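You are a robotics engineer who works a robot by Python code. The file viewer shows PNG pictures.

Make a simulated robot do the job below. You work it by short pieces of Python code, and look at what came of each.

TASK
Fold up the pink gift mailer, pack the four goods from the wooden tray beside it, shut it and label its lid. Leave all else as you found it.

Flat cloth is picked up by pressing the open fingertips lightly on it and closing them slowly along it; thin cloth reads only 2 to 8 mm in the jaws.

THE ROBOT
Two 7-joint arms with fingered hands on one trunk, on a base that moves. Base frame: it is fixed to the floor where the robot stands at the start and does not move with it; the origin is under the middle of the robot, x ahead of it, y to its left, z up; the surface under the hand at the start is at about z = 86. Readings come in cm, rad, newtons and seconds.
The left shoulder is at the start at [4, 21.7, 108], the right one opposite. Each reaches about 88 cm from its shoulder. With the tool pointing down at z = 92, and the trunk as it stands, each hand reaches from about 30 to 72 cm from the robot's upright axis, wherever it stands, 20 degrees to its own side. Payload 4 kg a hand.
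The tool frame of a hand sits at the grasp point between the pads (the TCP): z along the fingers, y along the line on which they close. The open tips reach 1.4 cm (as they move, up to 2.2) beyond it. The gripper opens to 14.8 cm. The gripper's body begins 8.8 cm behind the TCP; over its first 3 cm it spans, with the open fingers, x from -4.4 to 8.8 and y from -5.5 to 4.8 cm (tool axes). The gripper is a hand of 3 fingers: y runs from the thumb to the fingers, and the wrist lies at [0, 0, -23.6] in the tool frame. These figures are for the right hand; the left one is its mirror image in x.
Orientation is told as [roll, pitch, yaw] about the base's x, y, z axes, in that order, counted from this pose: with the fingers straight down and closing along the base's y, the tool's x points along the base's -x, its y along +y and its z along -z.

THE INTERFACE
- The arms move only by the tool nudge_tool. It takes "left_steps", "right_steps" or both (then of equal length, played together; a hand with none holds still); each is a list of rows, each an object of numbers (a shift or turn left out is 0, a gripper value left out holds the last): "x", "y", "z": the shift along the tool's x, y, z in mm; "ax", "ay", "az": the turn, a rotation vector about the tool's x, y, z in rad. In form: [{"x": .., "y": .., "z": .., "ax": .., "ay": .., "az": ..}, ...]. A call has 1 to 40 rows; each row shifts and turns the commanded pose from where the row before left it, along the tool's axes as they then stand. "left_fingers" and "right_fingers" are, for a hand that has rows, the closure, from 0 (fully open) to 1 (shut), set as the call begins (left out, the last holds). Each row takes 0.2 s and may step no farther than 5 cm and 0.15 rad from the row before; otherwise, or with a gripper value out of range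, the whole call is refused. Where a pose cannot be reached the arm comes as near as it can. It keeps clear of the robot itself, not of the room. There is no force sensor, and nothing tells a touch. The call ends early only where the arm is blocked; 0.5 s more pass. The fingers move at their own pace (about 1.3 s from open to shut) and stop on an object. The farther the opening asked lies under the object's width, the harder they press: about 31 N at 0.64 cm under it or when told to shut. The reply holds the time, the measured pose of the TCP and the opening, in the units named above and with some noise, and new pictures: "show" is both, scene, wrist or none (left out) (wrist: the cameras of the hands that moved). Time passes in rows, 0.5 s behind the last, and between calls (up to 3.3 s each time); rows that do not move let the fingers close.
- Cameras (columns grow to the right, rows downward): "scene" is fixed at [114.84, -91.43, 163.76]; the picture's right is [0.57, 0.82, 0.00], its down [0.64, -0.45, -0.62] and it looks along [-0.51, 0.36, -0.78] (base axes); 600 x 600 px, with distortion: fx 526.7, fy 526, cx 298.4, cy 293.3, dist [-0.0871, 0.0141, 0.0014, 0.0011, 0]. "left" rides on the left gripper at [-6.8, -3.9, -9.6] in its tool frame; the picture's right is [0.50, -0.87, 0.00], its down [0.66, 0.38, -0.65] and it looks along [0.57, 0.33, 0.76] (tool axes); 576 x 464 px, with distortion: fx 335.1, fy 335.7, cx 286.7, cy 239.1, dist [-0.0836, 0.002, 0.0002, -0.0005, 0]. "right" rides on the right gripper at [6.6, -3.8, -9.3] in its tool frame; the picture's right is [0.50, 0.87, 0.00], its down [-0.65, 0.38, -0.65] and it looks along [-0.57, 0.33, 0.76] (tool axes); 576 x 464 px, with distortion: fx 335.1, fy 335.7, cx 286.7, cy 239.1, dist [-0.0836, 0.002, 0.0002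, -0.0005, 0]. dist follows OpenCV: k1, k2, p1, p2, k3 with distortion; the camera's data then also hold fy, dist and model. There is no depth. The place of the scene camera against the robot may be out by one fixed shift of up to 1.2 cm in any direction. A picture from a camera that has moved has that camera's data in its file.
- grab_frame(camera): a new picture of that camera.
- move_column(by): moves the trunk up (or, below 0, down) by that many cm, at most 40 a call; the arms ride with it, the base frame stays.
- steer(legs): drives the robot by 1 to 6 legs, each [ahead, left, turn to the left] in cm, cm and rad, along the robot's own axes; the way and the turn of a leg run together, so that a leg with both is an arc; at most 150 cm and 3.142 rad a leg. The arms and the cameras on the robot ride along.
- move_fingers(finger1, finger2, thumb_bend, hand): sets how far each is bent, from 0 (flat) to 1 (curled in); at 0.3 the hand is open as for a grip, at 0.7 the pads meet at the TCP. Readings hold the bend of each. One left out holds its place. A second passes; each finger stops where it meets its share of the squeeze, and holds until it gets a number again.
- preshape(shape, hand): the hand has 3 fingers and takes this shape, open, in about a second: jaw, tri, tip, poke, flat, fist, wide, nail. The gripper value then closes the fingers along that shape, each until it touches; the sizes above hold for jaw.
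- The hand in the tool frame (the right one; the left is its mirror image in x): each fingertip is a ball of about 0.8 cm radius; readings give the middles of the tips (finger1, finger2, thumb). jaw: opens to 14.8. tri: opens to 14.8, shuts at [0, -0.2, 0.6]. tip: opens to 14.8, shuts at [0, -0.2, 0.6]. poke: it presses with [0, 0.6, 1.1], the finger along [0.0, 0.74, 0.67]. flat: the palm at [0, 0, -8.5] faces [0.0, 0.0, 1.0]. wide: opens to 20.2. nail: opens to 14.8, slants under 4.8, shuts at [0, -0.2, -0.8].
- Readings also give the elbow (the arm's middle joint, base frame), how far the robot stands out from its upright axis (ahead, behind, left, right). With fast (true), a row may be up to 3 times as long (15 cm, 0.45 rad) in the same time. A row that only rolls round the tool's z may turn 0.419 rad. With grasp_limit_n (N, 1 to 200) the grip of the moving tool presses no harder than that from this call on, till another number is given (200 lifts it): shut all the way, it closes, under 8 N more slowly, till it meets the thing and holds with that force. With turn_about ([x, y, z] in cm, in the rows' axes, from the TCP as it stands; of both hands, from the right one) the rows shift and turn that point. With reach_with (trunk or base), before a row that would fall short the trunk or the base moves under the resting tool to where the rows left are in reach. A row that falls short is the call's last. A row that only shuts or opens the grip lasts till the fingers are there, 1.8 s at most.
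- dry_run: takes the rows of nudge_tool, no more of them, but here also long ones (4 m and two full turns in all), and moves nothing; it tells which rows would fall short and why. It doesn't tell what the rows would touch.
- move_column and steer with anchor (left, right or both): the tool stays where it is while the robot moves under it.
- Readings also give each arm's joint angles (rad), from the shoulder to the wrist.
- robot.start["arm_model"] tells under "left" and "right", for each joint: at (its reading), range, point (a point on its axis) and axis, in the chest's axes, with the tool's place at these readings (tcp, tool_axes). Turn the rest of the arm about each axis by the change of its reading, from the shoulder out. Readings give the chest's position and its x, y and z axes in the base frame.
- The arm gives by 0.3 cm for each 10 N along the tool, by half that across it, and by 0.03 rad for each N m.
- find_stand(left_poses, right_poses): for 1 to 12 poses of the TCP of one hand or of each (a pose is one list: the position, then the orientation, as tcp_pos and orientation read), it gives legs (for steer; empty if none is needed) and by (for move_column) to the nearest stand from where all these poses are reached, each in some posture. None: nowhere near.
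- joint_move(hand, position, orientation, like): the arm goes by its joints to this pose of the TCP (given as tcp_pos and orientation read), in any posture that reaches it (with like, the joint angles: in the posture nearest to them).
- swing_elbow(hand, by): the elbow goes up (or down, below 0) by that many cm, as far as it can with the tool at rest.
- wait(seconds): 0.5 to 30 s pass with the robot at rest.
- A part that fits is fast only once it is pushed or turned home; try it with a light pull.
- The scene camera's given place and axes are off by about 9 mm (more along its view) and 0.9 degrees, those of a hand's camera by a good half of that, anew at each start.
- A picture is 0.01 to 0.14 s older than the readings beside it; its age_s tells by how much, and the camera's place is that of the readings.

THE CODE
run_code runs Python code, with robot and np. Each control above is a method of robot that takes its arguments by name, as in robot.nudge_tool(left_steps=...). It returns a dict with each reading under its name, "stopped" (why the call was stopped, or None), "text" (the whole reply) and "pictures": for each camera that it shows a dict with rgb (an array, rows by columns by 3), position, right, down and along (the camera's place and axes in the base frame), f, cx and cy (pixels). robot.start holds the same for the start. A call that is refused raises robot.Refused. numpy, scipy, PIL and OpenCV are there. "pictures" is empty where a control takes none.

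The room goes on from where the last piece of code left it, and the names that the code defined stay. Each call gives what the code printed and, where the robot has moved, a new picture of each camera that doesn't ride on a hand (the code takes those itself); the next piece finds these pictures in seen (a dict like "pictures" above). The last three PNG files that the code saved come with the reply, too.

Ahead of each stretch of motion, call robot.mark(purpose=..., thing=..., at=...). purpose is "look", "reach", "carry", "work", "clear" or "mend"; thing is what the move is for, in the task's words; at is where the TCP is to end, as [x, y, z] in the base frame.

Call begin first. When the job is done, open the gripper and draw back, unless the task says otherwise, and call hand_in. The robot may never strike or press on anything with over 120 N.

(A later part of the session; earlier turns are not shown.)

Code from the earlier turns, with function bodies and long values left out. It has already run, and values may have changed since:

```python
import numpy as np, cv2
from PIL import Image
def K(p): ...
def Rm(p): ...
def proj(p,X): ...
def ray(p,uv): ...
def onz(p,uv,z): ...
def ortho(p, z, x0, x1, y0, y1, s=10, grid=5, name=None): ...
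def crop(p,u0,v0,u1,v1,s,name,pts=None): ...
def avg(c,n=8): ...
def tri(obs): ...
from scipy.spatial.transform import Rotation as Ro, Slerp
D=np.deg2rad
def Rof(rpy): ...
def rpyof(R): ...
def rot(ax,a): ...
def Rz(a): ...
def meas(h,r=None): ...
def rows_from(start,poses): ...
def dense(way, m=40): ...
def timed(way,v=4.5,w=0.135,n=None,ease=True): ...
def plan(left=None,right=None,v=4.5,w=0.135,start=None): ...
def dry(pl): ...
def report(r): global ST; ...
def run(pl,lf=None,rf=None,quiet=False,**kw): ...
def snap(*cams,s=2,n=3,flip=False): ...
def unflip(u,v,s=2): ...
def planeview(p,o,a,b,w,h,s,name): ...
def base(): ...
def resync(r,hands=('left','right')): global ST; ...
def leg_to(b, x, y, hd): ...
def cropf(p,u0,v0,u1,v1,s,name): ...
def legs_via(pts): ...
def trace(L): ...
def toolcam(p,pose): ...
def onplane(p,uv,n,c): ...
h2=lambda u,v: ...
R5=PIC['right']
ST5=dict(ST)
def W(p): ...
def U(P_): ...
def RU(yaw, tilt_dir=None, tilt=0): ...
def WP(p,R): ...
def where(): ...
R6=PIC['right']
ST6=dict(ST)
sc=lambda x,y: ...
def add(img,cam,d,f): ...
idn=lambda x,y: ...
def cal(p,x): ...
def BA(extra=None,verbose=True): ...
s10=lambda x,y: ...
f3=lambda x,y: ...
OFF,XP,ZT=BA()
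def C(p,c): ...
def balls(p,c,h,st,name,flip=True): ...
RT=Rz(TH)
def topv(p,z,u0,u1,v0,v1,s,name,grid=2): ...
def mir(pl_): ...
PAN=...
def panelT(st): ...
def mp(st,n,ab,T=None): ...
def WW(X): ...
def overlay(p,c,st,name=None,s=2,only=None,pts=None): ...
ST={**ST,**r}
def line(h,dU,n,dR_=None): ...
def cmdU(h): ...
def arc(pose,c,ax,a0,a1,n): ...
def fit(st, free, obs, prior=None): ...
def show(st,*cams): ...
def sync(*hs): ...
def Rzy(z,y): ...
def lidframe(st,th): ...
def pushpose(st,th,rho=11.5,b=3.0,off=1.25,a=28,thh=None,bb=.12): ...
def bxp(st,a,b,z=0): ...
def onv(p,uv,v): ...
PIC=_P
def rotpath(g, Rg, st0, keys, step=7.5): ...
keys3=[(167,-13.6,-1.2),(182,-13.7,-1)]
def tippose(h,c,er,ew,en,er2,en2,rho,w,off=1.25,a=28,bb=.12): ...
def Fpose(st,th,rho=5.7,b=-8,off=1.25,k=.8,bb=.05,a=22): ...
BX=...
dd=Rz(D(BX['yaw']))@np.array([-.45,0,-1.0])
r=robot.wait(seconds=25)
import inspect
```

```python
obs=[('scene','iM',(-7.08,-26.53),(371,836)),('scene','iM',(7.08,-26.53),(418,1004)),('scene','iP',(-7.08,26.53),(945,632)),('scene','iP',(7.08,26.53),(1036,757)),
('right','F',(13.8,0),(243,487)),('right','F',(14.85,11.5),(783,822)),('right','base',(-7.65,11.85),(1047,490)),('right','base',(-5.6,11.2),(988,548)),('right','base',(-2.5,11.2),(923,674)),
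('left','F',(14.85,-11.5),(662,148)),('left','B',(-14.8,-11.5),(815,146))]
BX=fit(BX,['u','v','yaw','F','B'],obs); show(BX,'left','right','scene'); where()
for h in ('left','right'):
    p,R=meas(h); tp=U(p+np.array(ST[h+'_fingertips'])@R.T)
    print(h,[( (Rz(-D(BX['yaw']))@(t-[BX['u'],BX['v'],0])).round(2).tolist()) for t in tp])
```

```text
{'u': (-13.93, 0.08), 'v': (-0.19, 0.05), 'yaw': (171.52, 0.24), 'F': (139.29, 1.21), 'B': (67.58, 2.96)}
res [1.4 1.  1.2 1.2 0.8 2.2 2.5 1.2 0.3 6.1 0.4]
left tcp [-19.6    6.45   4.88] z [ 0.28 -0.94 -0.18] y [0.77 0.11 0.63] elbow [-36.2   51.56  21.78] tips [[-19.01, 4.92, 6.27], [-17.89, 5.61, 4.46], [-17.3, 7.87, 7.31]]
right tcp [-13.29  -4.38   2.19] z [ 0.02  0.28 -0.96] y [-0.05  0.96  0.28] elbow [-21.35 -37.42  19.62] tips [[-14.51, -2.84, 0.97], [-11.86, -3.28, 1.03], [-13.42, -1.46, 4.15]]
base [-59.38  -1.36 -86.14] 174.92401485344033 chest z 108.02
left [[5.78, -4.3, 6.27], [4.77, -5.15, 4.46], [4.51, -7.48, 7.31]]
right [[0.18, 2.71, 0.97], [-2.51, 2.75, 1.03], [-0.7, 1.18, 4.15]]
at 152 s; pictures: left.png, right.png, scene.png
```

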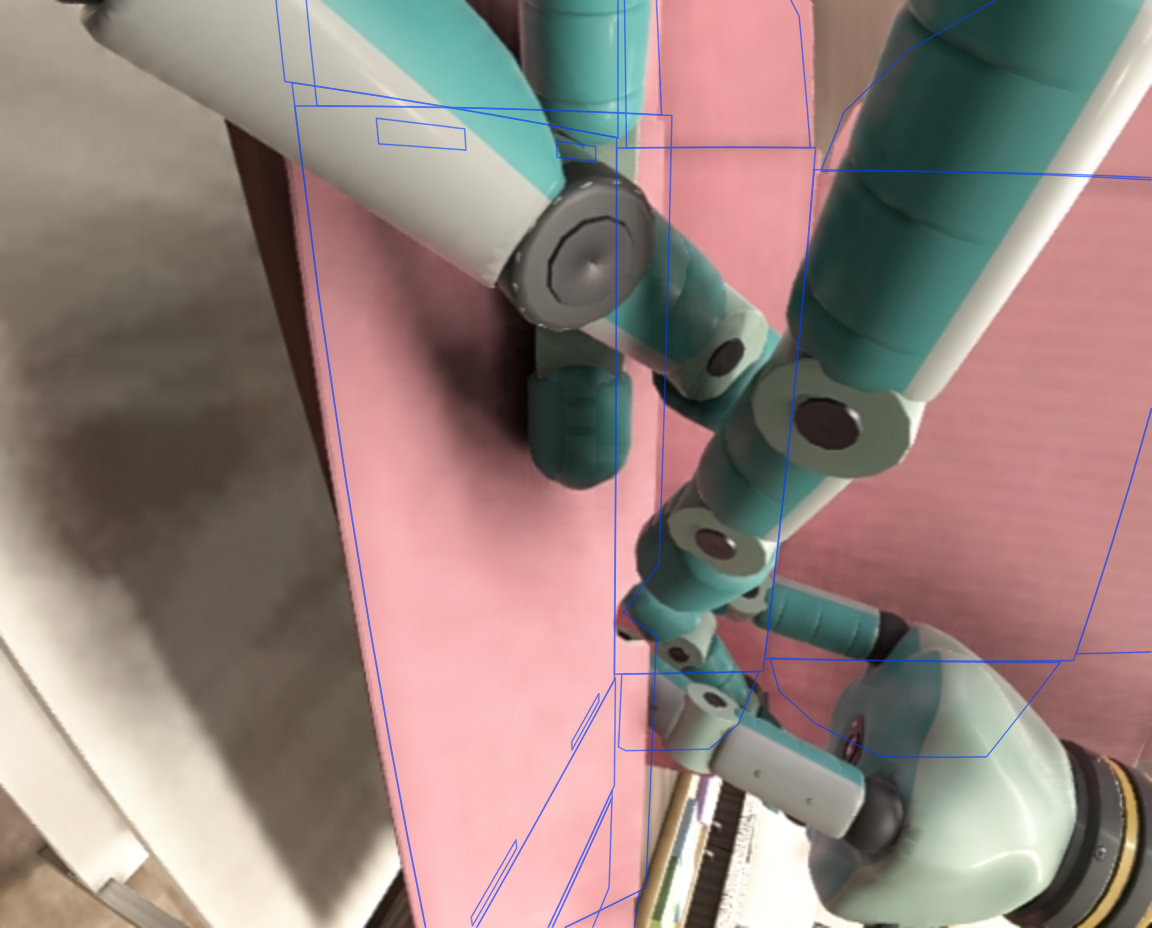

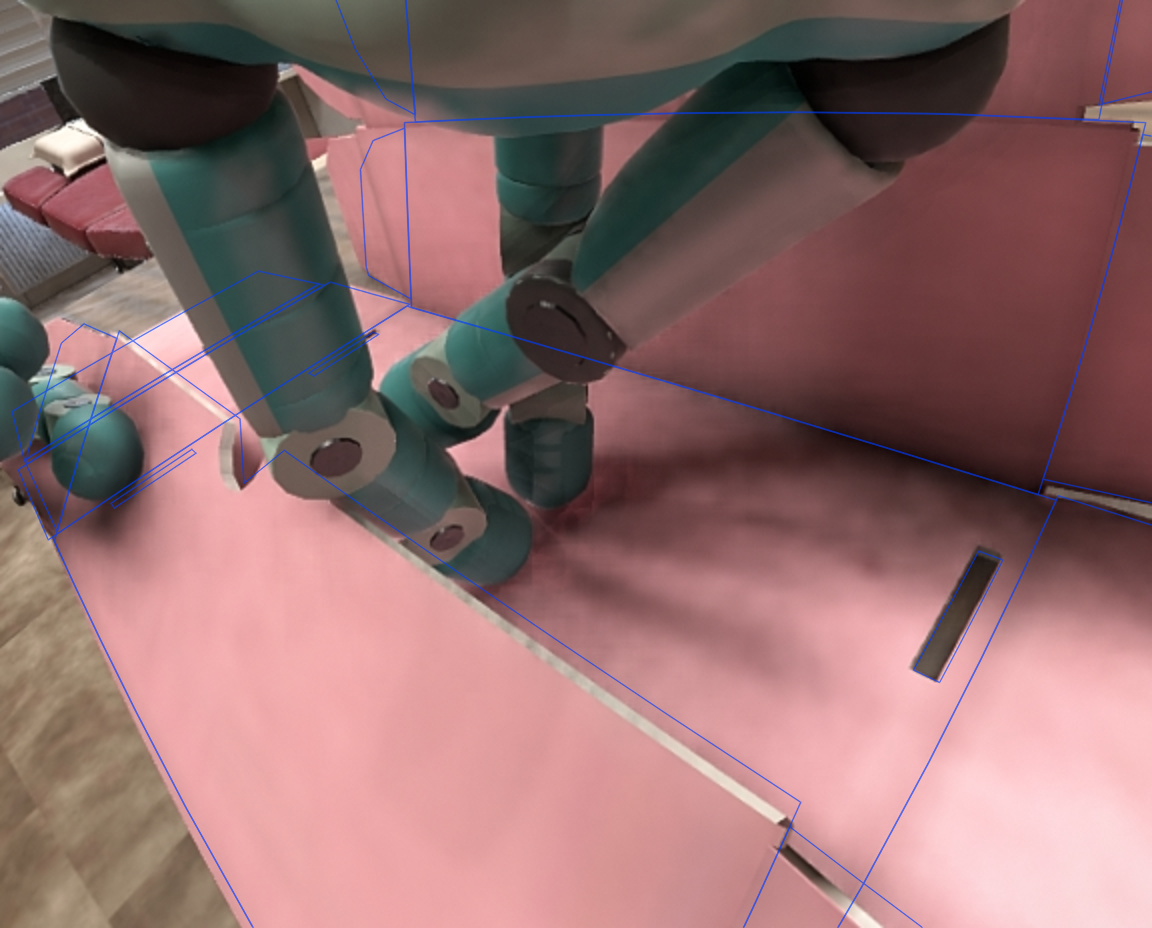

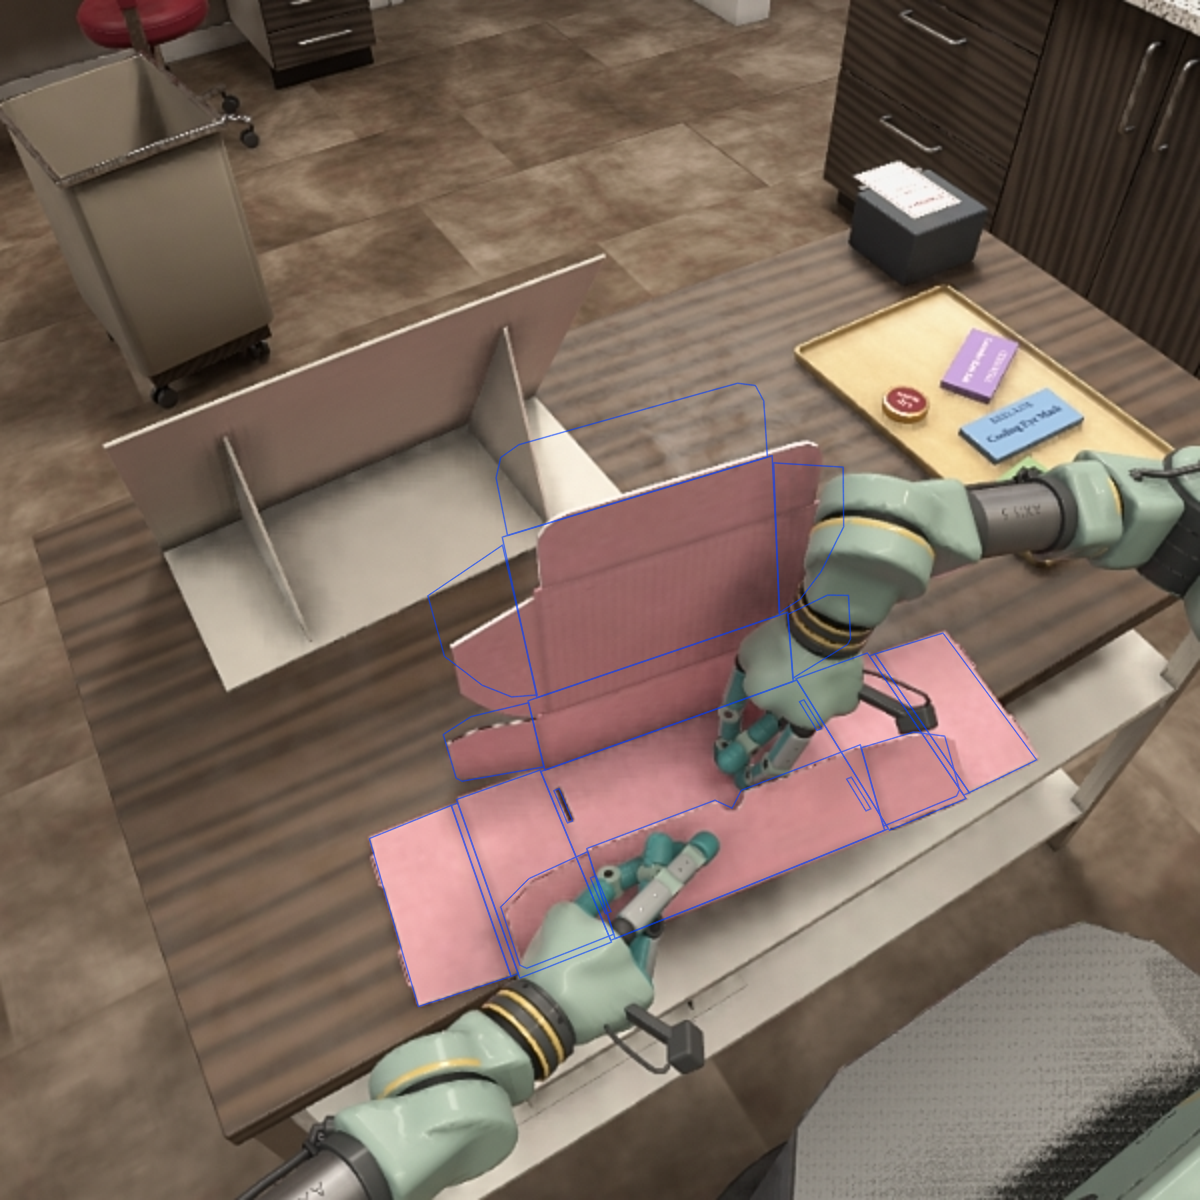

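```python
BX['B']=86; BX['F']=136
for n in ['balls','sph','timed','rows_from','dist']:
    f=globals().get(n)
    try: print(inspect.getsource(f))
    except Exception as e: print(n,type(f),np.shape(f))
def toB(st,p): return (np.atleast_2d(p)-[st['u'],st['v'],0])@Rz(D(st['yaw']))
print(cmdU('left'),cmdU('right'))
print(Fpose(BX,138,rho=4.9,b=-5.5))
print(keys3 if len(str(keys3))<3000 else len(keys3))
```

```text
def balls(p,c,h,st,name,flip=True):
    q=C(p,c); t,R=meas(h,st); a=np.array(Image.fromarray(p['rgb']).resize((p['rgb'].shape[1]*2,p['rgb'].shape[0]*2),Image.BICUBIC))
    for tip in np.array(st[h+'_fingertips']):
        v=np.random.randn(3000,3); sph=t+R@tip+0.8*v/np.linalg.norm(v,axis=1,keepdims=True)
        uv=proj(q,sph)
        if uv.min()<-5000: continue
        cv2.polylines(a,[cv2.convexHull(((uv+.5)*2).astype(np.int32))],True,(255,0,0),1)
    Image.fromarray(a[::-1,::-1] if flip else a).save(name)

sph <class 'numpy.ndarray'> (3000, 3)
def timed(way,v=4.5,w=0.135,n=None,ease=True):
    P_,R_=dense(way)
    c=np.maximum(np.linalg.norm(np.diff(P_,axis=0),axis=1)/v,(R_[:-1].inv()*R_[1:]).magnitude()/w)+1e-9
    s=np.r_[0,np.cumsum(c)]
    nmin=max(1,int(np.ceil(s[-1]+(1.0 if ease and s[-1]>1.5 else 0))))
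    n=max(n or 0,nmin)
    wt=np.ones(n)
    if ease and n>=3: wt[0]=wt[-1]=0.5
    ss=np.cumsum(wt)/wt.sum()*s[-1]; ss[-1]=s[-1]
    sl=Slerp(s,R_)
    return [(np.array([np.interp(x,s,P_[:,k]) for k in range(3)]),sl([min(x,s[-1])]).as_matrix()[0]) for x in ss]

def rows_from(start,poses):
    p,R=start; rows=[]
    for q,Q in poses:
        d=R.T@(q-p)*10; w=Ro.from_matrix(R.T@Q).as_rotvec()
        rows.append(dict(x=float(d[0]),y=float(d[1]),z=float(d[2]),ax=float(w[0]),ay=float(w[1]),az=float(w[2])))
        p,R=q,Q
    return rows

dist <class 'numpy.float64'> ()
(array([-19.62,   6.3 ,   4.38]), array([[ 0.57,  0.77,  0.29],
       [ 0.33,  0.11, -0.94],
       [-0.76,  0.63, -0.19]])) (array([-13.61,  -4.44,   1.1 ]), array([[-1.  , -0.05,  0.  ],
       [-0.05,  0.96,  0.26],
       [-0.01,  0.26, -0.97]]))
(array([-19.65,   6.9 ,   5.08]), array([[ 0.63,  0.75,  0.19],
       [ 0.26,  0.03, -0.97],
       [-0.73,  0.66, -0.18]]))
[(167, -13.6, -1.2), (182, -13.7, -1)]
at 152 s; pictures: none, as the robot has not moved
```

```python
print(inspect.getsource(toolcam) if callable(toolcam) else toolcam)
q=C(PIC['right'],'right'); t,R=meas('right')
def side(q,t,R,xy,n,off=1.05):
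    X=onplane(q,[unflip(*xy)],R@n,(R@n)@t+off)[0]; return R.T@(X-t)
for xy in [(165,85),(335,457),(446,538)]:
    X=side(q,t,R,xy,np.array([.5,-.866,0])); print('f1',round(X@[.866,.5,0],2),round(X[2],2))
for xy in [(900,85),(552,328),(436,393)]:
    X=side(q,t,R,xy,np.array([1.,0,0])); print('th',round(-X[1],2),round(X[2],2))
for nm in ['R5','R6','L6','L1']:
    p=globals()[nm]; print(nm,type(p),list(p.keys())[:12])
Image.fromarray(R5['rgb'][::-1,::-1]).resize((1152,928),Image.BICUBIC).save('a.png')
Image.fromarray(R6['rgb'][::-1,::-1]).resize((1152,928),Image.BICUBIC).save('b.png')
print(ST5['right_bend'],ST5['right_fingertips'],ST6['right_bend'],ST6['right_fingertips'])
```

```text
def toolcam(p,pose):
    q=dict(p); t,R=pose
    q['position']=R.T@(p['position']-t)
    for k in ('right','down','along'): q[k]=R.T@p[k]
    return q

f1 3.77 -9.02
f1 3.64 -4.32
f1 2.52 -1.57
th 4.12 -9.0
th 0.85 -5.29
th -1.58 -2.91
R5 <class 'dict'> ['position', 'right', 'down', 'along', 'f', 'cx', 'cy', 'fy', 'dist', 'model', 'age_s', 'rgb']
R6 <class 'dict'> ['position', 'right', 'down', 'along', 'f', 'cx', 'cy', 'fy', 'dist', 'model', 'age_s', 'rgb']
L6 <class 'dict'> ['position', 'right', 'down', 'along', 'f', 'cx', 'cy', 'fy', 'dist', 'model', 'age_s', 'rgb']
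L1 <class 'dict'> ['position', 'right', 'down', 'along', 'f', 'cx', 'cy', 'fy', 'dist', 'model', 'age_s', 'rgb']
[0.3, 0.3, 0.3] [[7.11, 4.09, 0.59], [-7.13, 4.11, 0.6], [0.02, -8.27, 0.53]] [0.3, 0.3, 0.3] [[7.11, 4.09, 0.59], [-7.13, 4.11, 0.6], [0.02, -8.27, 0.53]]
at 152 s; pictures: a.png, b.png
```

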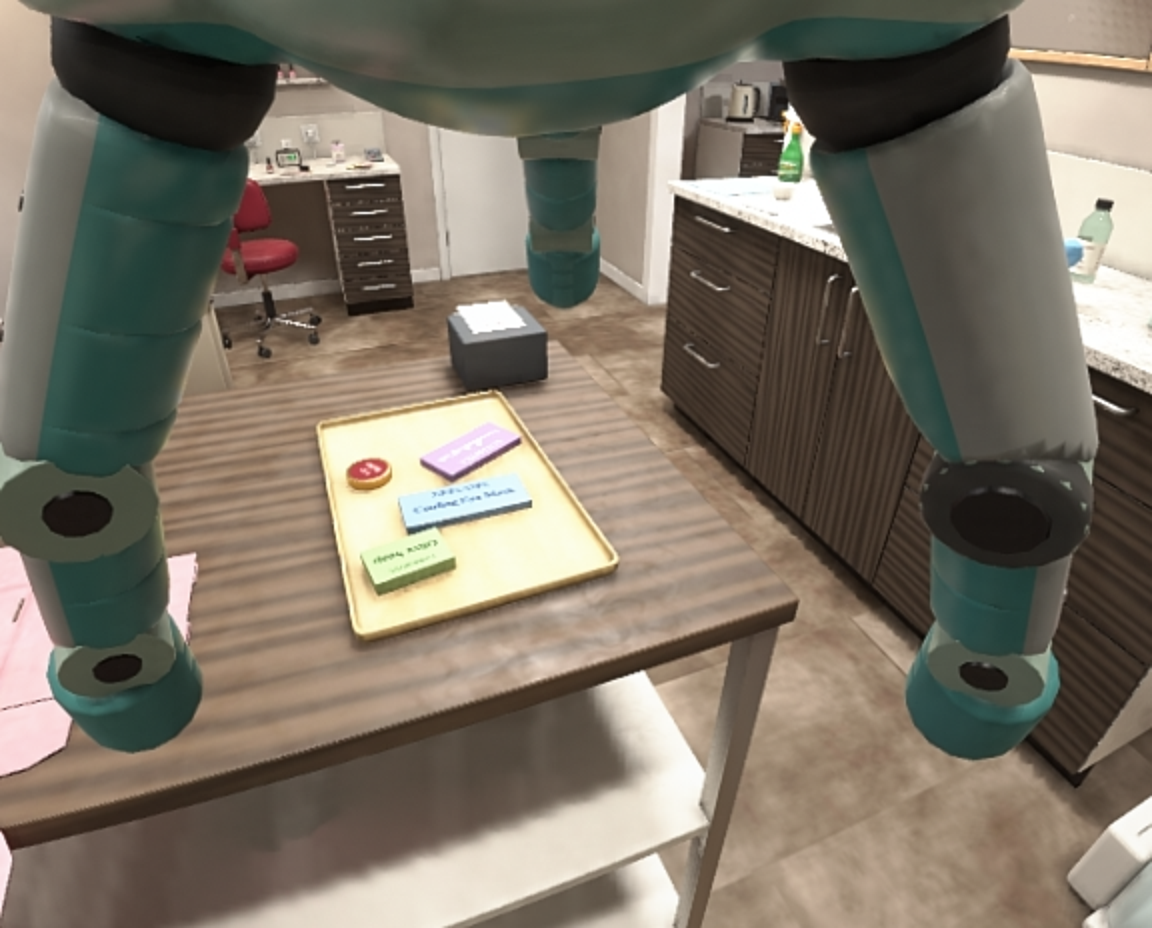

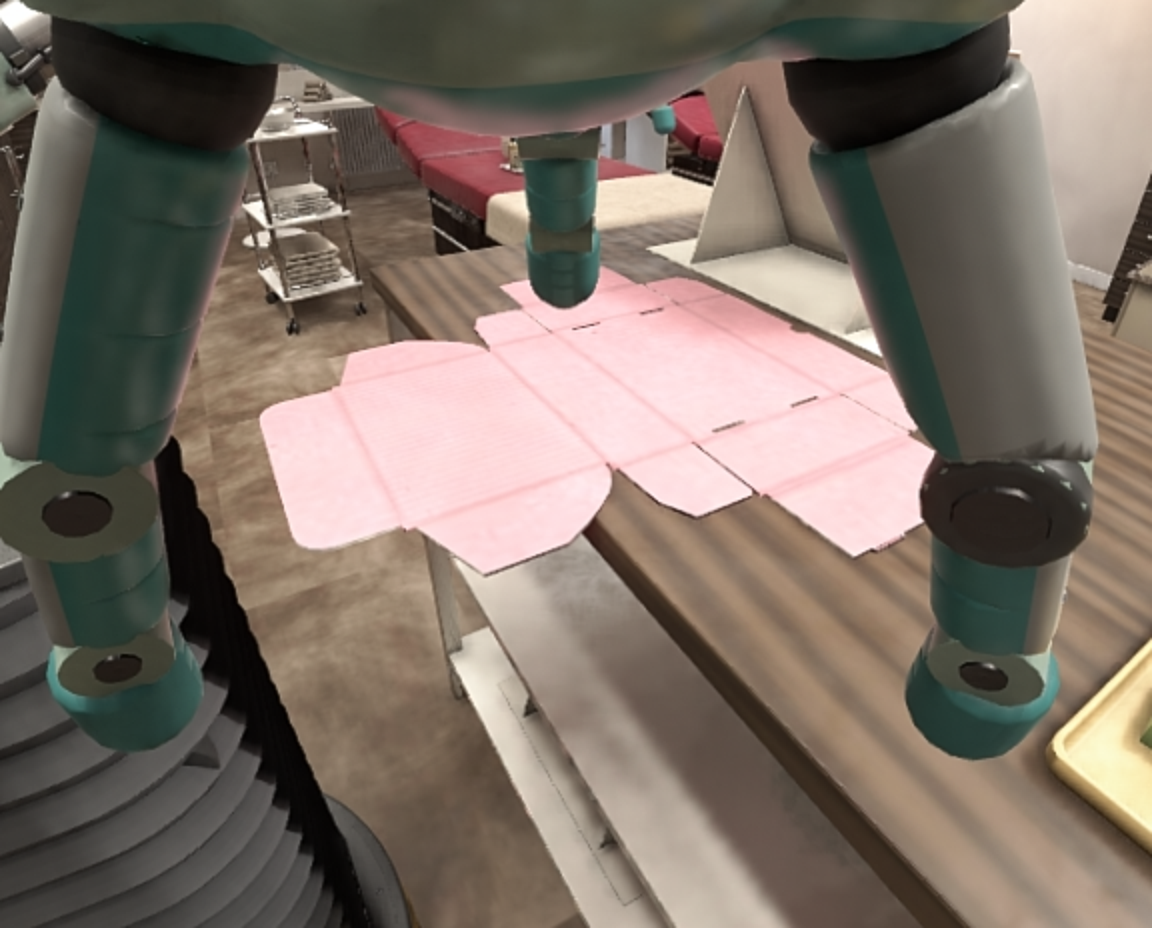

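```python
q5=C(R5,'right'); t5,R5_=meas('right',ST5)
for xy,o in [((78,512),1.0),((117,668),.8)]:
    X=side(q5,t5,R5_,xy,np.array([.5,-.866,0]),o); print('f1',round(X@[.866,.5,0],2),round(X[2],2))
for xy,o in [((1003,515),1.15),((984,676),.8)]:
    X=side(q5,t5,R5_,xy,np.array([1.,0,0]),o); print('th',round(-X[1],2),round(X[2],2))
for xy,o in [((335,457),1.0),((446,538),.8)]:
    X=side(q,t,R,xy,np.array([.5,-.866,0]),o); print('f1',round(X@[.866,.5,0],2),round(X[2],2))
for xy,o in [((552,328),1.15),((436,393),.8)]:
    X=side(q,t,R,xy,np.array([1.,0,0]),o); print('th',round(-X[1],2),round(X[2],2))
print(toolcam(q,(t,R))['position'],ST['right_fingertips'])
```

```text
f1 6.77 -5.18
f1 8.02 -1.8
th 6.53 -5.28
th 7.91 -1.7
f1 3.64 -4.26
f1 2.48 -1.21
th 0.91 -5.38
th -1.85 -2.57
[  6.88  -4.66 -10.91] [[1.2, 1.2, 1.57], [-1.43, 0.66, 1.45], [-0.07, 3.35, -1.08]]
at 152 s; pictures: none, as the robot has not moved
```

```python
ST={**ST,**{k:v for k,v in r.items() if k!='pictures'}}
t,R=meas('right')
print(toolcam(PIC['right'],(t,R))['position'],toolcam(q,(t,R))['position'],toolcam(R5,(t5,R5_))['position'],toolcam(q5,(t5,R5_))['position'],OFF)
g=robot.grab_frame(camera='right'); print(g['text']); print(g['pictures']['right']['position'],PIC['right']['position'])
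```

```text
[ 6.31 -3.86 -9.21] [  6.9   -4.59 -10.93] [ 6.56 -3.83 -9.42] [  7.14  -4.56 -11.14] {'scene': array([-0.13, -0.63,  1.61,  0.01, -0.01,  0.02]), 'left': array([ 0.1 ,  0.01,  0.76, -0.01,  0.  ,  0.  ]), 'right': array([-0.34,  0.46, -1.88, -0.01,  0.  , -0.  ])}
taken
[ 92.43 -51.21  95.84] [ 92.43 -51.21  95.84]
at 152 s; pictures: none, as the robot has not moved
```

```python
balls(R5,'right','right',ST5,'a.png')
def fchain(r,z,flat=None):
    B=np.array([3.75,-8.9]); T_=np.array([r,z])
    if flat=='f': return [B,np.array([3.64,-4.26]),np.array([2.48,-1.0]),T_]
    if flat=='t': return [B,np.array([.91,-5.38]),np.array([-1.85,-2.57]),T_]
    Dj=T_-[0.2,2.3]; d=np.linalg.norm(Dj-B); e=(Dj-B)/d; al=(4.65**2-3.75**2+d*d)/(2*d); pp=np.sqrt(max(0,4.65**2-al*al))
    return [B,B+al*e+pp*np.array([e[1],-e[0]]),Dj,T_]
def hand(h,shape):
    # shape: 'flat' or tip radii (r1,r2,rt); returns centres (tool frame), radii, names
    S=[];m=1 if h=='right' else -1
    dirs=[('f1',np.array([.866*m,.5,0])),('f2',np.array([-.866*m,.5,0])),('th',np.array([0,-1.,0]))]
    for i,(n,d) in enumerate(dirs):
        ch=(fchain(1.85,1.45,'f') if i<2 else fchain(-3.3,-1.0,'t')) if shape=='flat' else fchain(shape[i],.6)
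        pts=[d*c[0]+[0,0,c[1]] for c in ch]
        for k,(rad,nm) in enumerate([(1.15,'prox'),(.95,'mid'),(.95,'dist')]):
            for s in np.linspace(0,1,5)[:-1]: S.append((pts[k]+(pts[k+1]-pts[k])*s,1.2 if (k==1 and s==0) else rad,n+nm))
        S.append((pts[3],1.03,n+'tip'))
    for z,rr in [(-10.8,2.8),(-13,2.8),(-15.5,2.0),(-18,1.9),(-21,2.2),(-24,2.8)]:
        for a in np.arange(0,360,30): S.append((np.array([rr*np.cos(D(a)),rr*np.sin(D(a)),z]),2.0,'body'))
    S.append((np.array([7.2*m,-4.2,-10.8]),2.2,'cam')); S.append((np.array([5.6*m,-3.3,-13]),1.3,'cam'))
    return np.array([s[0] for s in S]),np.array([s[1] for s in S]),[s[2] for s in S]
def pdist(P2,poly):
    poly=np.array(poly,float); A=poly; B=np.roll(poly,-1,0); E=B-A
    tt=np.clip(((P2[:,None]-A)*E).sum(2)/(E*E).sum(1),0,1); dd=np.linalg.norm(P2[:,None]-(A+tt[...,None]*E),axis=2).min(1)
    ins=np.array([cv2.pointPolygonTest(poly.astype(np.float32),(float(x),float(y)),False)>0 for x,y in P2])
    return np.where(ins,0,dd)
def gaps(h,pose,shape,st,lim=1.0,skip=(),table=True):
    p,R=pose; Cn,Rr_,Nm=hand(h,shape); X=p+Cn@R.T; T=panelT(st); out={}
    for n,v in PAN.items():
        if n in skip: continue
        Rp,tp=T[n]; Lc=(X-tp)@Rp; d=np.hypot(pdist(Lc[:,:2],v[3]),Lc[:,2])-Rr_-.075
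        for i in np.where(d<lim)[0]:
            k=(n,Nm[i]); out[k]=min(out.get(k,9),round(float(d[i]),2))
    if table:
        d=np.hypot(np.maximum(0,-18.3-X[:,0]),np.maximum(0,X[:,2]))-Rr_
        for i in np.where(d<lim)[0]:
            k=('table',Nm[i]); out[k]=min(out.get(k,9),round(float(d[i]),2))
    return out
def hh(pl_,sl,pr_,sr):
    a,ra,na=hand('left',sl); b,rb,nb=hand('right',sr); A=pl_[0]+a@pl_[1].T; B=pr_[0]+b@pr_[1].T
    d=np.linalg.norm(A[:,None]-B,axis=2)-ra[:,None]-rb; i,j=np.unravel_index(d.argmin(),d.shape); return round(float(d[i,j]),2),na[i],nb[j]
def UP(pose): return U(pose[0]),RT.T@pose[1]
print(gaps('left',UP(meas('left')),'flat',BX)); print(gaps('right',UP(meas('right')),'flat',BX))
def earpose(st,h,wall,th,r=5.3,z=1.6,off=1.0,tilt=45,yw=0):
    # flat hand h pushing the ear on its own side; wall +1 front / -1 back
    s=-1 if h=='left' else 1; Q=Rz(D(st['yaw'])); wa=st['F' if wall>0 else 'B']
    hp=bxp(st,wall*(7.65+z/np.tan(D(wa))),s*11.5,z)
    er=Q@[-wall*np.sin(D(th)),s*np.cos(D(th)),0]; en=Q@[-wall*np.cos(D(th)),-s*np.sin(D(th)),0]
    R=Rz(D(yw))@Q@Rzy([0,-s*np.sin(D(tilt)),-np.cos(D(tilt))],[0,-s*np.cos(D(tilt)),np.sin(D(tilt))])
    tp=np.array([[1.45,1.0,1.4],[-1.45,1.0,1.4]])@R.T; e=tp@en; w=np.exp((e-e.max())/.5); w/=w.sum()
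    c=w@tp; p=hp+er*(r-c@er)+en*(-off-e.max()); p[2]=z-tp[:,2].min()
    return p,R
stF={**BX}
way=[]
for th,rho in [(125,5.1),(110,5.6),(96,6.5),(86,8.2)]:
    p,R=Fpose(BX,th,rho=rho,b=-6.2-(138-th)*.04); way.append((p,R)); print(th,p,gaps('left',(p,R),'flat',{**BX,'F':th}))
pe=earpose(BX,'left',-1,-32); print(pe,toB(BX,pe[0]))
for th in (-32,0,45,90,120,147): print(th,toB(BX,earpose(BX,'left',-1,th)[0]),gaps('left',earpose(BX,'left',-1,th),'flat',{**BX,'F':86,'eBM':th}))
```

```text
{('F', 'f2mid'): 0.39, ('F', 'f2dist'): -0.12, ('F', 'f2tip'): -0.33, ('eFM', 'f2mid'): 0.57}
{('base', 'f1dist'): 0.41, ('base', 'f1tip'): -0.28, ('base', 'f2dist'): 0.5, ('base', 'f2tip'): -0.2, ('F', 'f1mid'): -0.21, ('table', 'f1dist'): 0.58, ('table', 'f1tip'): -0.1, ('table', 'f2dist'): 0.67, ('table', 'f2tip'): -0.02}
125 [-20.47   8.25   5.42] {('F', 'f2mid'): 0.42, ('F', 'f2dist'): 0.1, ('F', 'f2tip'): -0.07, ('eFM', 'f2prox'): 0.77, ('eFM', 'f2mid'): 0.33}
110 [-21.57   9.03   5.79] {('F', 'f2mid'): 0.41, ('F', 'f2dist'): 0.09, ('F', 'f2tip'): -0.08, ('eFM', 'f2prox'): 0.76, ('eFM', 'f2mid'): 0.31}
96 [-22.74   9.77   6.31] {('F', 'f2mid'): 0.4, ('F', 'f2dist'): 0.09, ('F', 'f2tip'): -0.08, ('eFM', 'f2prox'): 0.76, ('eFM', 'f2mid'): 0.3, ('eFM', 'f2dist'): 0.74}
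86 [-23.85  10.34   7.54] {('F', 'f2mid'): 0.83, ('F', 'f2dist'): 0.55, ('F', 'f2tip'): 0.4, ('eFM', 'f2mid'): 1.0}
(array([ 1.32, 14.88,  1.88]), array([[ 0.99, -0.1 , -0.1 ],
       [-0.15, -0.7 , -0.7 ],
       [ 0.  ,  0.71, -0.71]])) [[-12.86 -17.15   1.88]]
-32 [[-12.86 -17.15   1.88]] {('eBM', 'f1mid'): -0.01, ('eBM', 'f1dist'): -0.86, ('eBM', 'f1tip'): -0.24, ('eBM', 'thmid'): 0.4, ('eBM', 'thdist'): -0.01, ('eBM', 'thtip'): 0.89, ('table', 'f1tip'): 0.48, ('table', 'f2tip'): 0.48}
0 [[-10.21 -18.5    1.88]] {('eBM', 'f1mid'): -0.89, ('eBM', 'f1dist'): -0.85, ('eBM', 'f1tip'): -0.25, ('oM', 'f1dist'): 0.99, ('oM', 'f1tip'): 0.52, ('table', 'f1tip'): 0.48, ('table', 'f2tip'): 0.48}
45 [[ -6.15 -17.68   1.88]] {('eBM', 'f1mid'): 0.63, ('eBM', 'f1dist'): 0.04, ('eBM', 'f1tip'): -0.19, ('eBM', 'thtip'): 0.81, ('oM', 'f1dist'): 0.88, ('oM', 'f1tip'): 0.31, ('oM', 'f2dist'): 0.88, ('oM', 'f2tip'): 0.31, ('table', 'f1tip'): 0.48, ('table', 'f2tip'): 0.48}
90 [[ -2.46 -14.2    1.88]] {('base', 'f1tip'): 0.46, ('base', 'f2tip'): 0.46, ('eBM', 'f1dist'): 0.37, ('eBM', 'f1tip'): -0.09, ('eBM', 'f2dist'): 0.37, ('eBM', 'f2tip'): -0.09, ('eBM', 'thdist'): 0.58, ('eBM', 'thtip'): -0.03, ('oM', 'f1dist'): 0.88, ('oM', 'f1tip'): 0.31, ('oM', 'f2dist'): 0.88, ('oM', 'f2tip'): 0.31, ('table', 'f1tip'): 0.48, ('table', 'f2tip'): 0.48}
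120 [[ -1.34 -11.48   1.88]] {('base', 'f1dist'): 0.88, ('base', 'f1tip'): 0.31, ('base', 'f2dist'): 0.88, ('base', 'f2tip'): 0.31, ('eBM', 'f2dist'): 0.18, ('eBM', 'f2tip'): -0.18, ('eBM', 'thtip'): 0.79, ('table', 'f1tip'): 0.48, ('table', 'f2tip'): 0.48}
147 [[-2.59 -9.31  1.88]] {('base', 'f1dist'): 0.88, ('base', 'f1tip'): 0.31, ('base', 'f2dist'): 0.88, ('base', 'f2tip'): 0.31, ('eBM', 'f2prox'): 0.94, ('eBM', 'f2mid'): 0.41, ('eBM', 'f2dist'): -0.04, ('eBM', 'f2tip'): -0.24, ('table', 'f1tip'): 0.48, ('table', 'f2tip'): 0.48}
at 152 s; pictures: a.png
```

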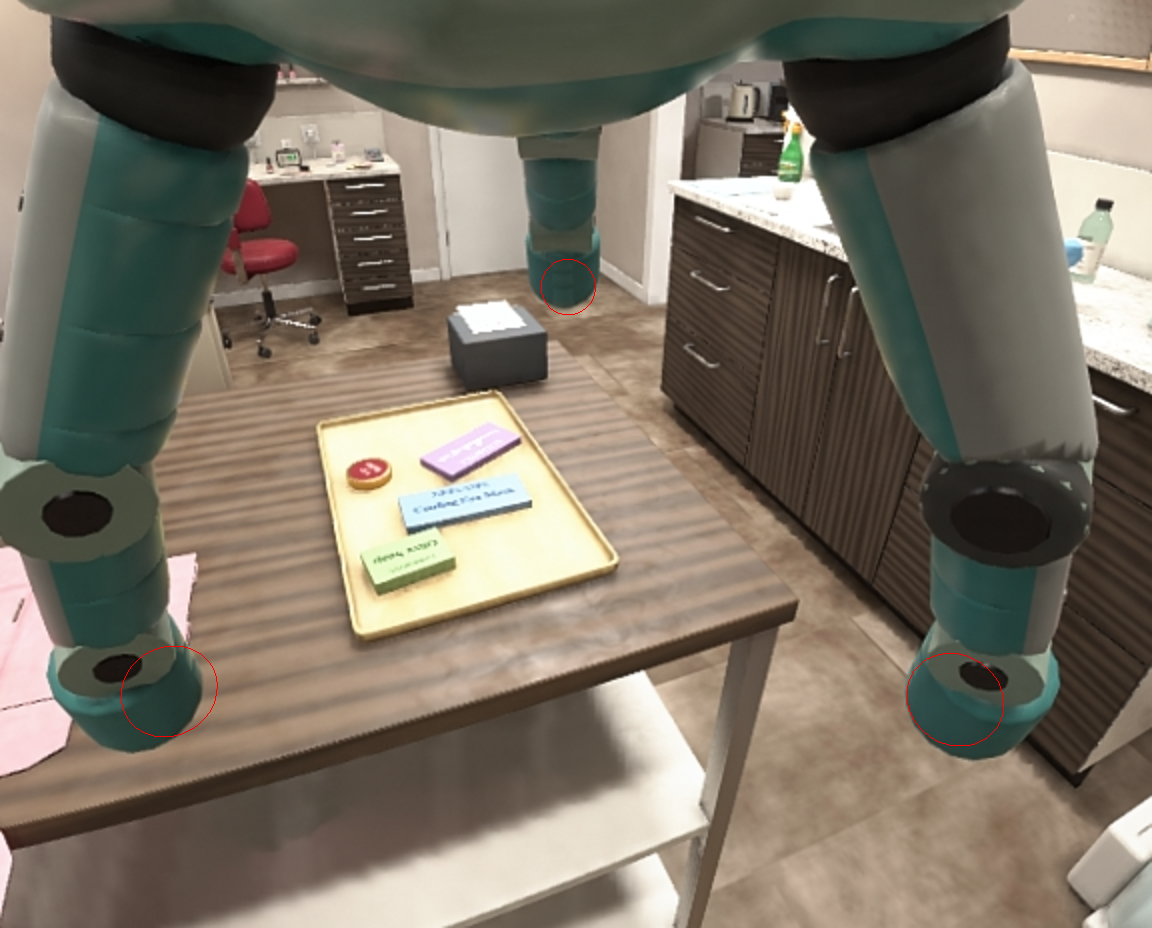

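```python
def chk(pl,shapes,st,lim=.6,skip=(),i0=0,other=None):
    for h,x in pl.items():
        for i,ps in enumerate(x):
            if i<i0: continue
            g=gaps(h,UP(ps),shapes[h],st(i) if callable(st) else st,lim,skip)
            o=''
            if other:
                oh='right' if h=='left' else 'left'; po=UP(pl[oh][i]) if oh in pl else cmdU(oh)
                d=hh(UP(ps),shapes[h],po,shapes[oh]) if h=='left' else hh(po,shapes[oh],UP(ps),shapes[h])
                if d[0]<1.5: o=d
            if g or o: print(h,i,toB(st(i) if callable(st) else st,U(ps[0]))[0].round(1),g,o)
pe=earpose(BX,'left',-1,-36,yw=-25,r=5.0)
Rmid=Slerp([0,1],Ro.from_matrix([way[-1][1],pe[1]]))
wy=[WP(*w_) for w_ in way[:3]]+[WP(bxp(BX,10.6,-11.5,8.0),Rmid([.12]).as_matrix()[0]),WP(bxp(BX,6,-18.5,9.3),Rmid([.45]).as_matrix()[0]),WP(bxp(BX,-4,-22.5,6.0),Rmid([.8]).as_matrix()[0]),WP(bxp(BX,-11.8,-21,2.6),Rmid([.97]).as_matrix()[0]),WP(*pe)]
pl=plan(left=wy,v=3.5); print(len(pl['left']),toB(BX,pe[0]))
chk(pl,{'left':'flat'},{**BX,'F':86},i0=3); _=dry(pl)
```

```text
18 [[-13.54 -15.88   1.88]]
left 3 [ 9.  -8.   5.8] {('F', 'f1dist'): 0.52, ('F', 'f1tip'): 0.12, ('F', 'f2mid'): -0.1, ('F', 'f2dist'): -0.04, ('F', 'f2tip'): 0.21, ('F', 'thmid'): 0.58, ('F', 'thdist'): -0.09, ('F', 'thtip'): 0.43, ('eFM', 'f2prox'): -1.19, ('eFM', 'f2mid'): -0.43, ('eFM', 'thdist'): 0.42, ('eFM', 'body'): 0.54} 
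left 4 [10.  -8.3  6.1] {('F', 'f2mid'): -0.97, ('F', 'f2dist'): -1.01, ('F', 'f2tip'): -0.78, ('eFM', 'f2prox'): -0.63, ('eFM', 'f2mid'): -1.09, ('eFM', 'f2dist'): 0.31} 
left 5 [10.4 -9.5  6.9] {('F', 'f2mid'): -0.23, ('F', 'f2dist'): -0.74, ('F', 'f2tip'): -0.87, ('eFM', 'f2prox'): 0.19, ('eFM', 'f2mid'): -0.22, ('eFM', 'f2dist'): -0.28} 
left 6 [ 10.6 -11.5   8. ] {('F', 'f2dist'): 0.58, ('F', 'f2tip'): 0.43} 
left 15 [-11.9 -20.8   2.5] {('eBM', 'f1tip'): 0.28, ('eBM', 'thtip'): 0.55} 
left 16 [-13.1 -17.6   2. ] {('eBM', 'f1mid'): 0.23, ('eBM', 'f1dist'): 0.28, ('table', 'f1tip'): 0.59, ('table', 'f2tip'): 0.59} 
left 17 [-13.5 -15.9   1.9] {('eBM', 'f1mid'): 0.5, ('table', 'f1tip'): 0.48, ('table', 'f2tip'): 0.48} 
left hand would fall short: row 16 (row 16: the arm is stretched; short by 3.3 cm and 0.087 rad; no clear posture reaches the last pose from here; it does with the base 10.0 cm ahead and 0.0 to the left; it does with the tool turned by [-0.122, 0.436, 0.262] rad about the base axes; with reach_with the robot looks for a place from which the rows are in reach)
left fingertips at the last pose, as now bent (base frame): [[70.9, -73.0, 87.9], [68.4, -71.6, 87.8], [69.8, -72.4, 91.2]]
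at 152 s; pictures: scene
```

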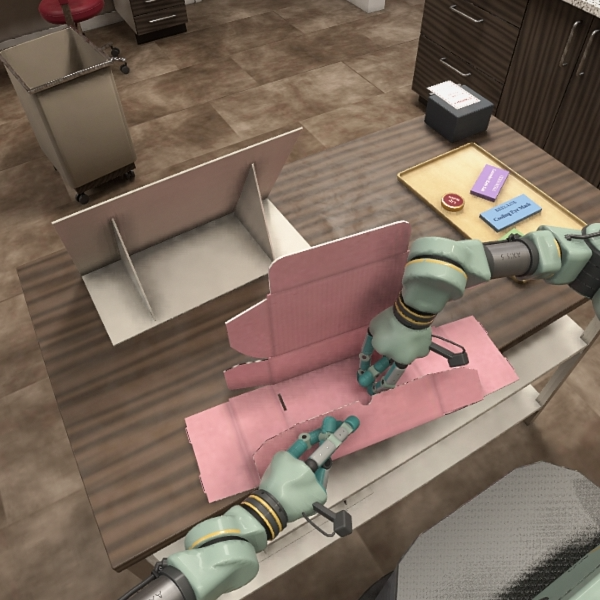

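```python
pe=earpose(BX,'left',-1,-36,yw=-4,r=5.7)
way=[Fpose(BX,th,rho=rho,b=-5.8-(138-th)*.045) for th,rho in [(124,5.1),(109,5.4),(94,5.9),(79,7.0)]]
Rmid=Slerp([0,1],Ro.from_matrix([way[-1][1],pe[1]])); Rm_=lambda s:Rmid([s]).as_matrix()[0]
wy=[WP(*w_) for w_ in way]+[WP(bxp(BX,10.8,-13.5,9.0),Rm_(.15)),WP(bxp(BX,5.5,-19.5,9.4),Rm_(.45)),WP(bxp(BX,-4,-22.5,6.0),Rm_(.8)),WP(bxp(BX,-11.8,-21.5,2.7),Rm_(.97)),WP(*pe)]
pl=plan(left=wy,v=3.5); print(len(pl['left']),toB(BX,pe[0]))
chk(pl,{'left':'flat'},{**BX,'F':84},i0=3); _=dry(pl)
```

```text
19 [[-13.48 -17.11   1.88]]
left 3 [ 9.  -7.7  5.6] {('F', 'f1dist'): 0.26, ('F', 'f1tip'): -0.12, ('F', 'f2mid'): 0.06, ('F', 'f2dist'): 0.13, ('F', 'f2tip'): 0.37, ('F', 'thmid'): 0.36, ('F', 'thdist'): -0.43, ('F', 'thtip'): 0.27, ('eFM', 'f2prox'): -1.04, ('eFM', 'f2mid'): -0.25, ('eFM', 'thmid'): 0.47, ('eFM', 'thdist'): 0.39, ('eFM', 'body'): 0.26} 
left 4 [ 9.8 -8.2  5.6] {('F', 'f2mid'): -0.75, ('F', 'f2dist'): -0.71, ('F', 'f2tip'): -0.45, ('F', 'thdist'): 0.48, ('F', 'thtip'): 0.54, ('eFM', 'f2prox'): -0.97, ('eFM', 'f2mid'): -1.11, ('eFM', 'f2dist'): 0.5} 
left 5 [10.8 -8.5  5.7] {('F', 'f2mid'): -0.32, ('F', 'f2dist'): -0.63, ('F', 'f2tip'): -0.8, ('eFM', 'f2prox'): 0.02, ('eFM', 'f2mid'): -0.44, ('eFM', 'f2dist'): 0.26} 
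left 6 [11.9 -8.9  5.8] {('F', 'f2dist'): 0.53, ('F', 'f2tip'): 0.37} 
left 7 [ 11.7 -10.9   7.3] {('F', 'f2tip'): 0.54} 
left 16 [-11.6 -21.7   2.8] {('eBM', 'f1tip'): 0.51} 
left 17 [-13.  -18.7   2.1] {('eBM', 'f1mid'): 0.05, ('eBM', 'f1dist'): 0.07} 
left 18 [-13.5 -17.1   1.9] {('eBM', 'f1mid'): -0.22, ('table', 'f1tip'): 0.48, ('table', 'f2tip'): 0.48} 
every row is in reach
left fingertips at the last pose, as now bent (base frame): [[70.2, -73.5, 87.9], [67.5, -73.1, 87.8], [69.0, -73.3, 91.2]]
at 152 s; pictures: scene
```

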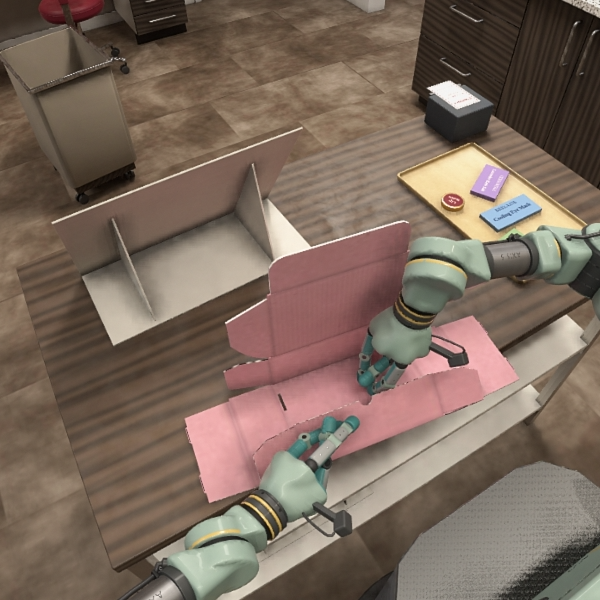

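```python
wy[-2]=WP(bxp(BX,-12.4,-22,2.9),Rm_(.97)); wy[-1]=WP(bxp(BX,-14.3,-17.6,1.9),pe[1])
pl=plan(left=wy,v=3.5); chk(pl,{'left':'flat'},{**BX,'F':84},i0=8); _=dry(pl)
if 'every row' in _['text']:
    robot.mark(purpose="reach", thing="back-left ear of the mailer", at=wy[-1][0].round(1).tolist())
    r=run(pl); BX['F']=84
    snap('left','right','scene',flip=True,n=2); show(BX,'left','right','scene')
```

```text
left 18 [-14.3 -17.6   1.9] {('table', 'f1tip'): 0.5, ('table', 'f2tip'): 0.5} 
every row is in reach
left fingertips at the last pose, as now bent (base frame): [[69.3, -73.7, 87.9], [66.6, -73.4, 87.8], [68.1, -73.6, 91.2]]
left pos [ 67.57 -75.17  88.13] err [-0.15 -0.07  0.09] rot err [0.003, 0.005, -0.003] gap 14.21 bend [0.61, 0.6, 0.77] q [1.689, 0.412, -2.173, 0.667, -0.796, 1.735, 0.813]
right pos [ 85.7  -57.11  88.22] err [-0.17  0.04  0.98] rot err [-0.017, 0.021, -0.004] gap 0.0 bend [0.61, 0.6, 0.79] q [1.494, 0.497, -1.354, 1.908, -2.112, 1.791, 2.37]
t 156.7 stopped: None ["left joints allow a turn about the tool's z of: [3.84, -2.269]"]
at 157 s; pictures: scene, left.png, right.png, scene.png
```

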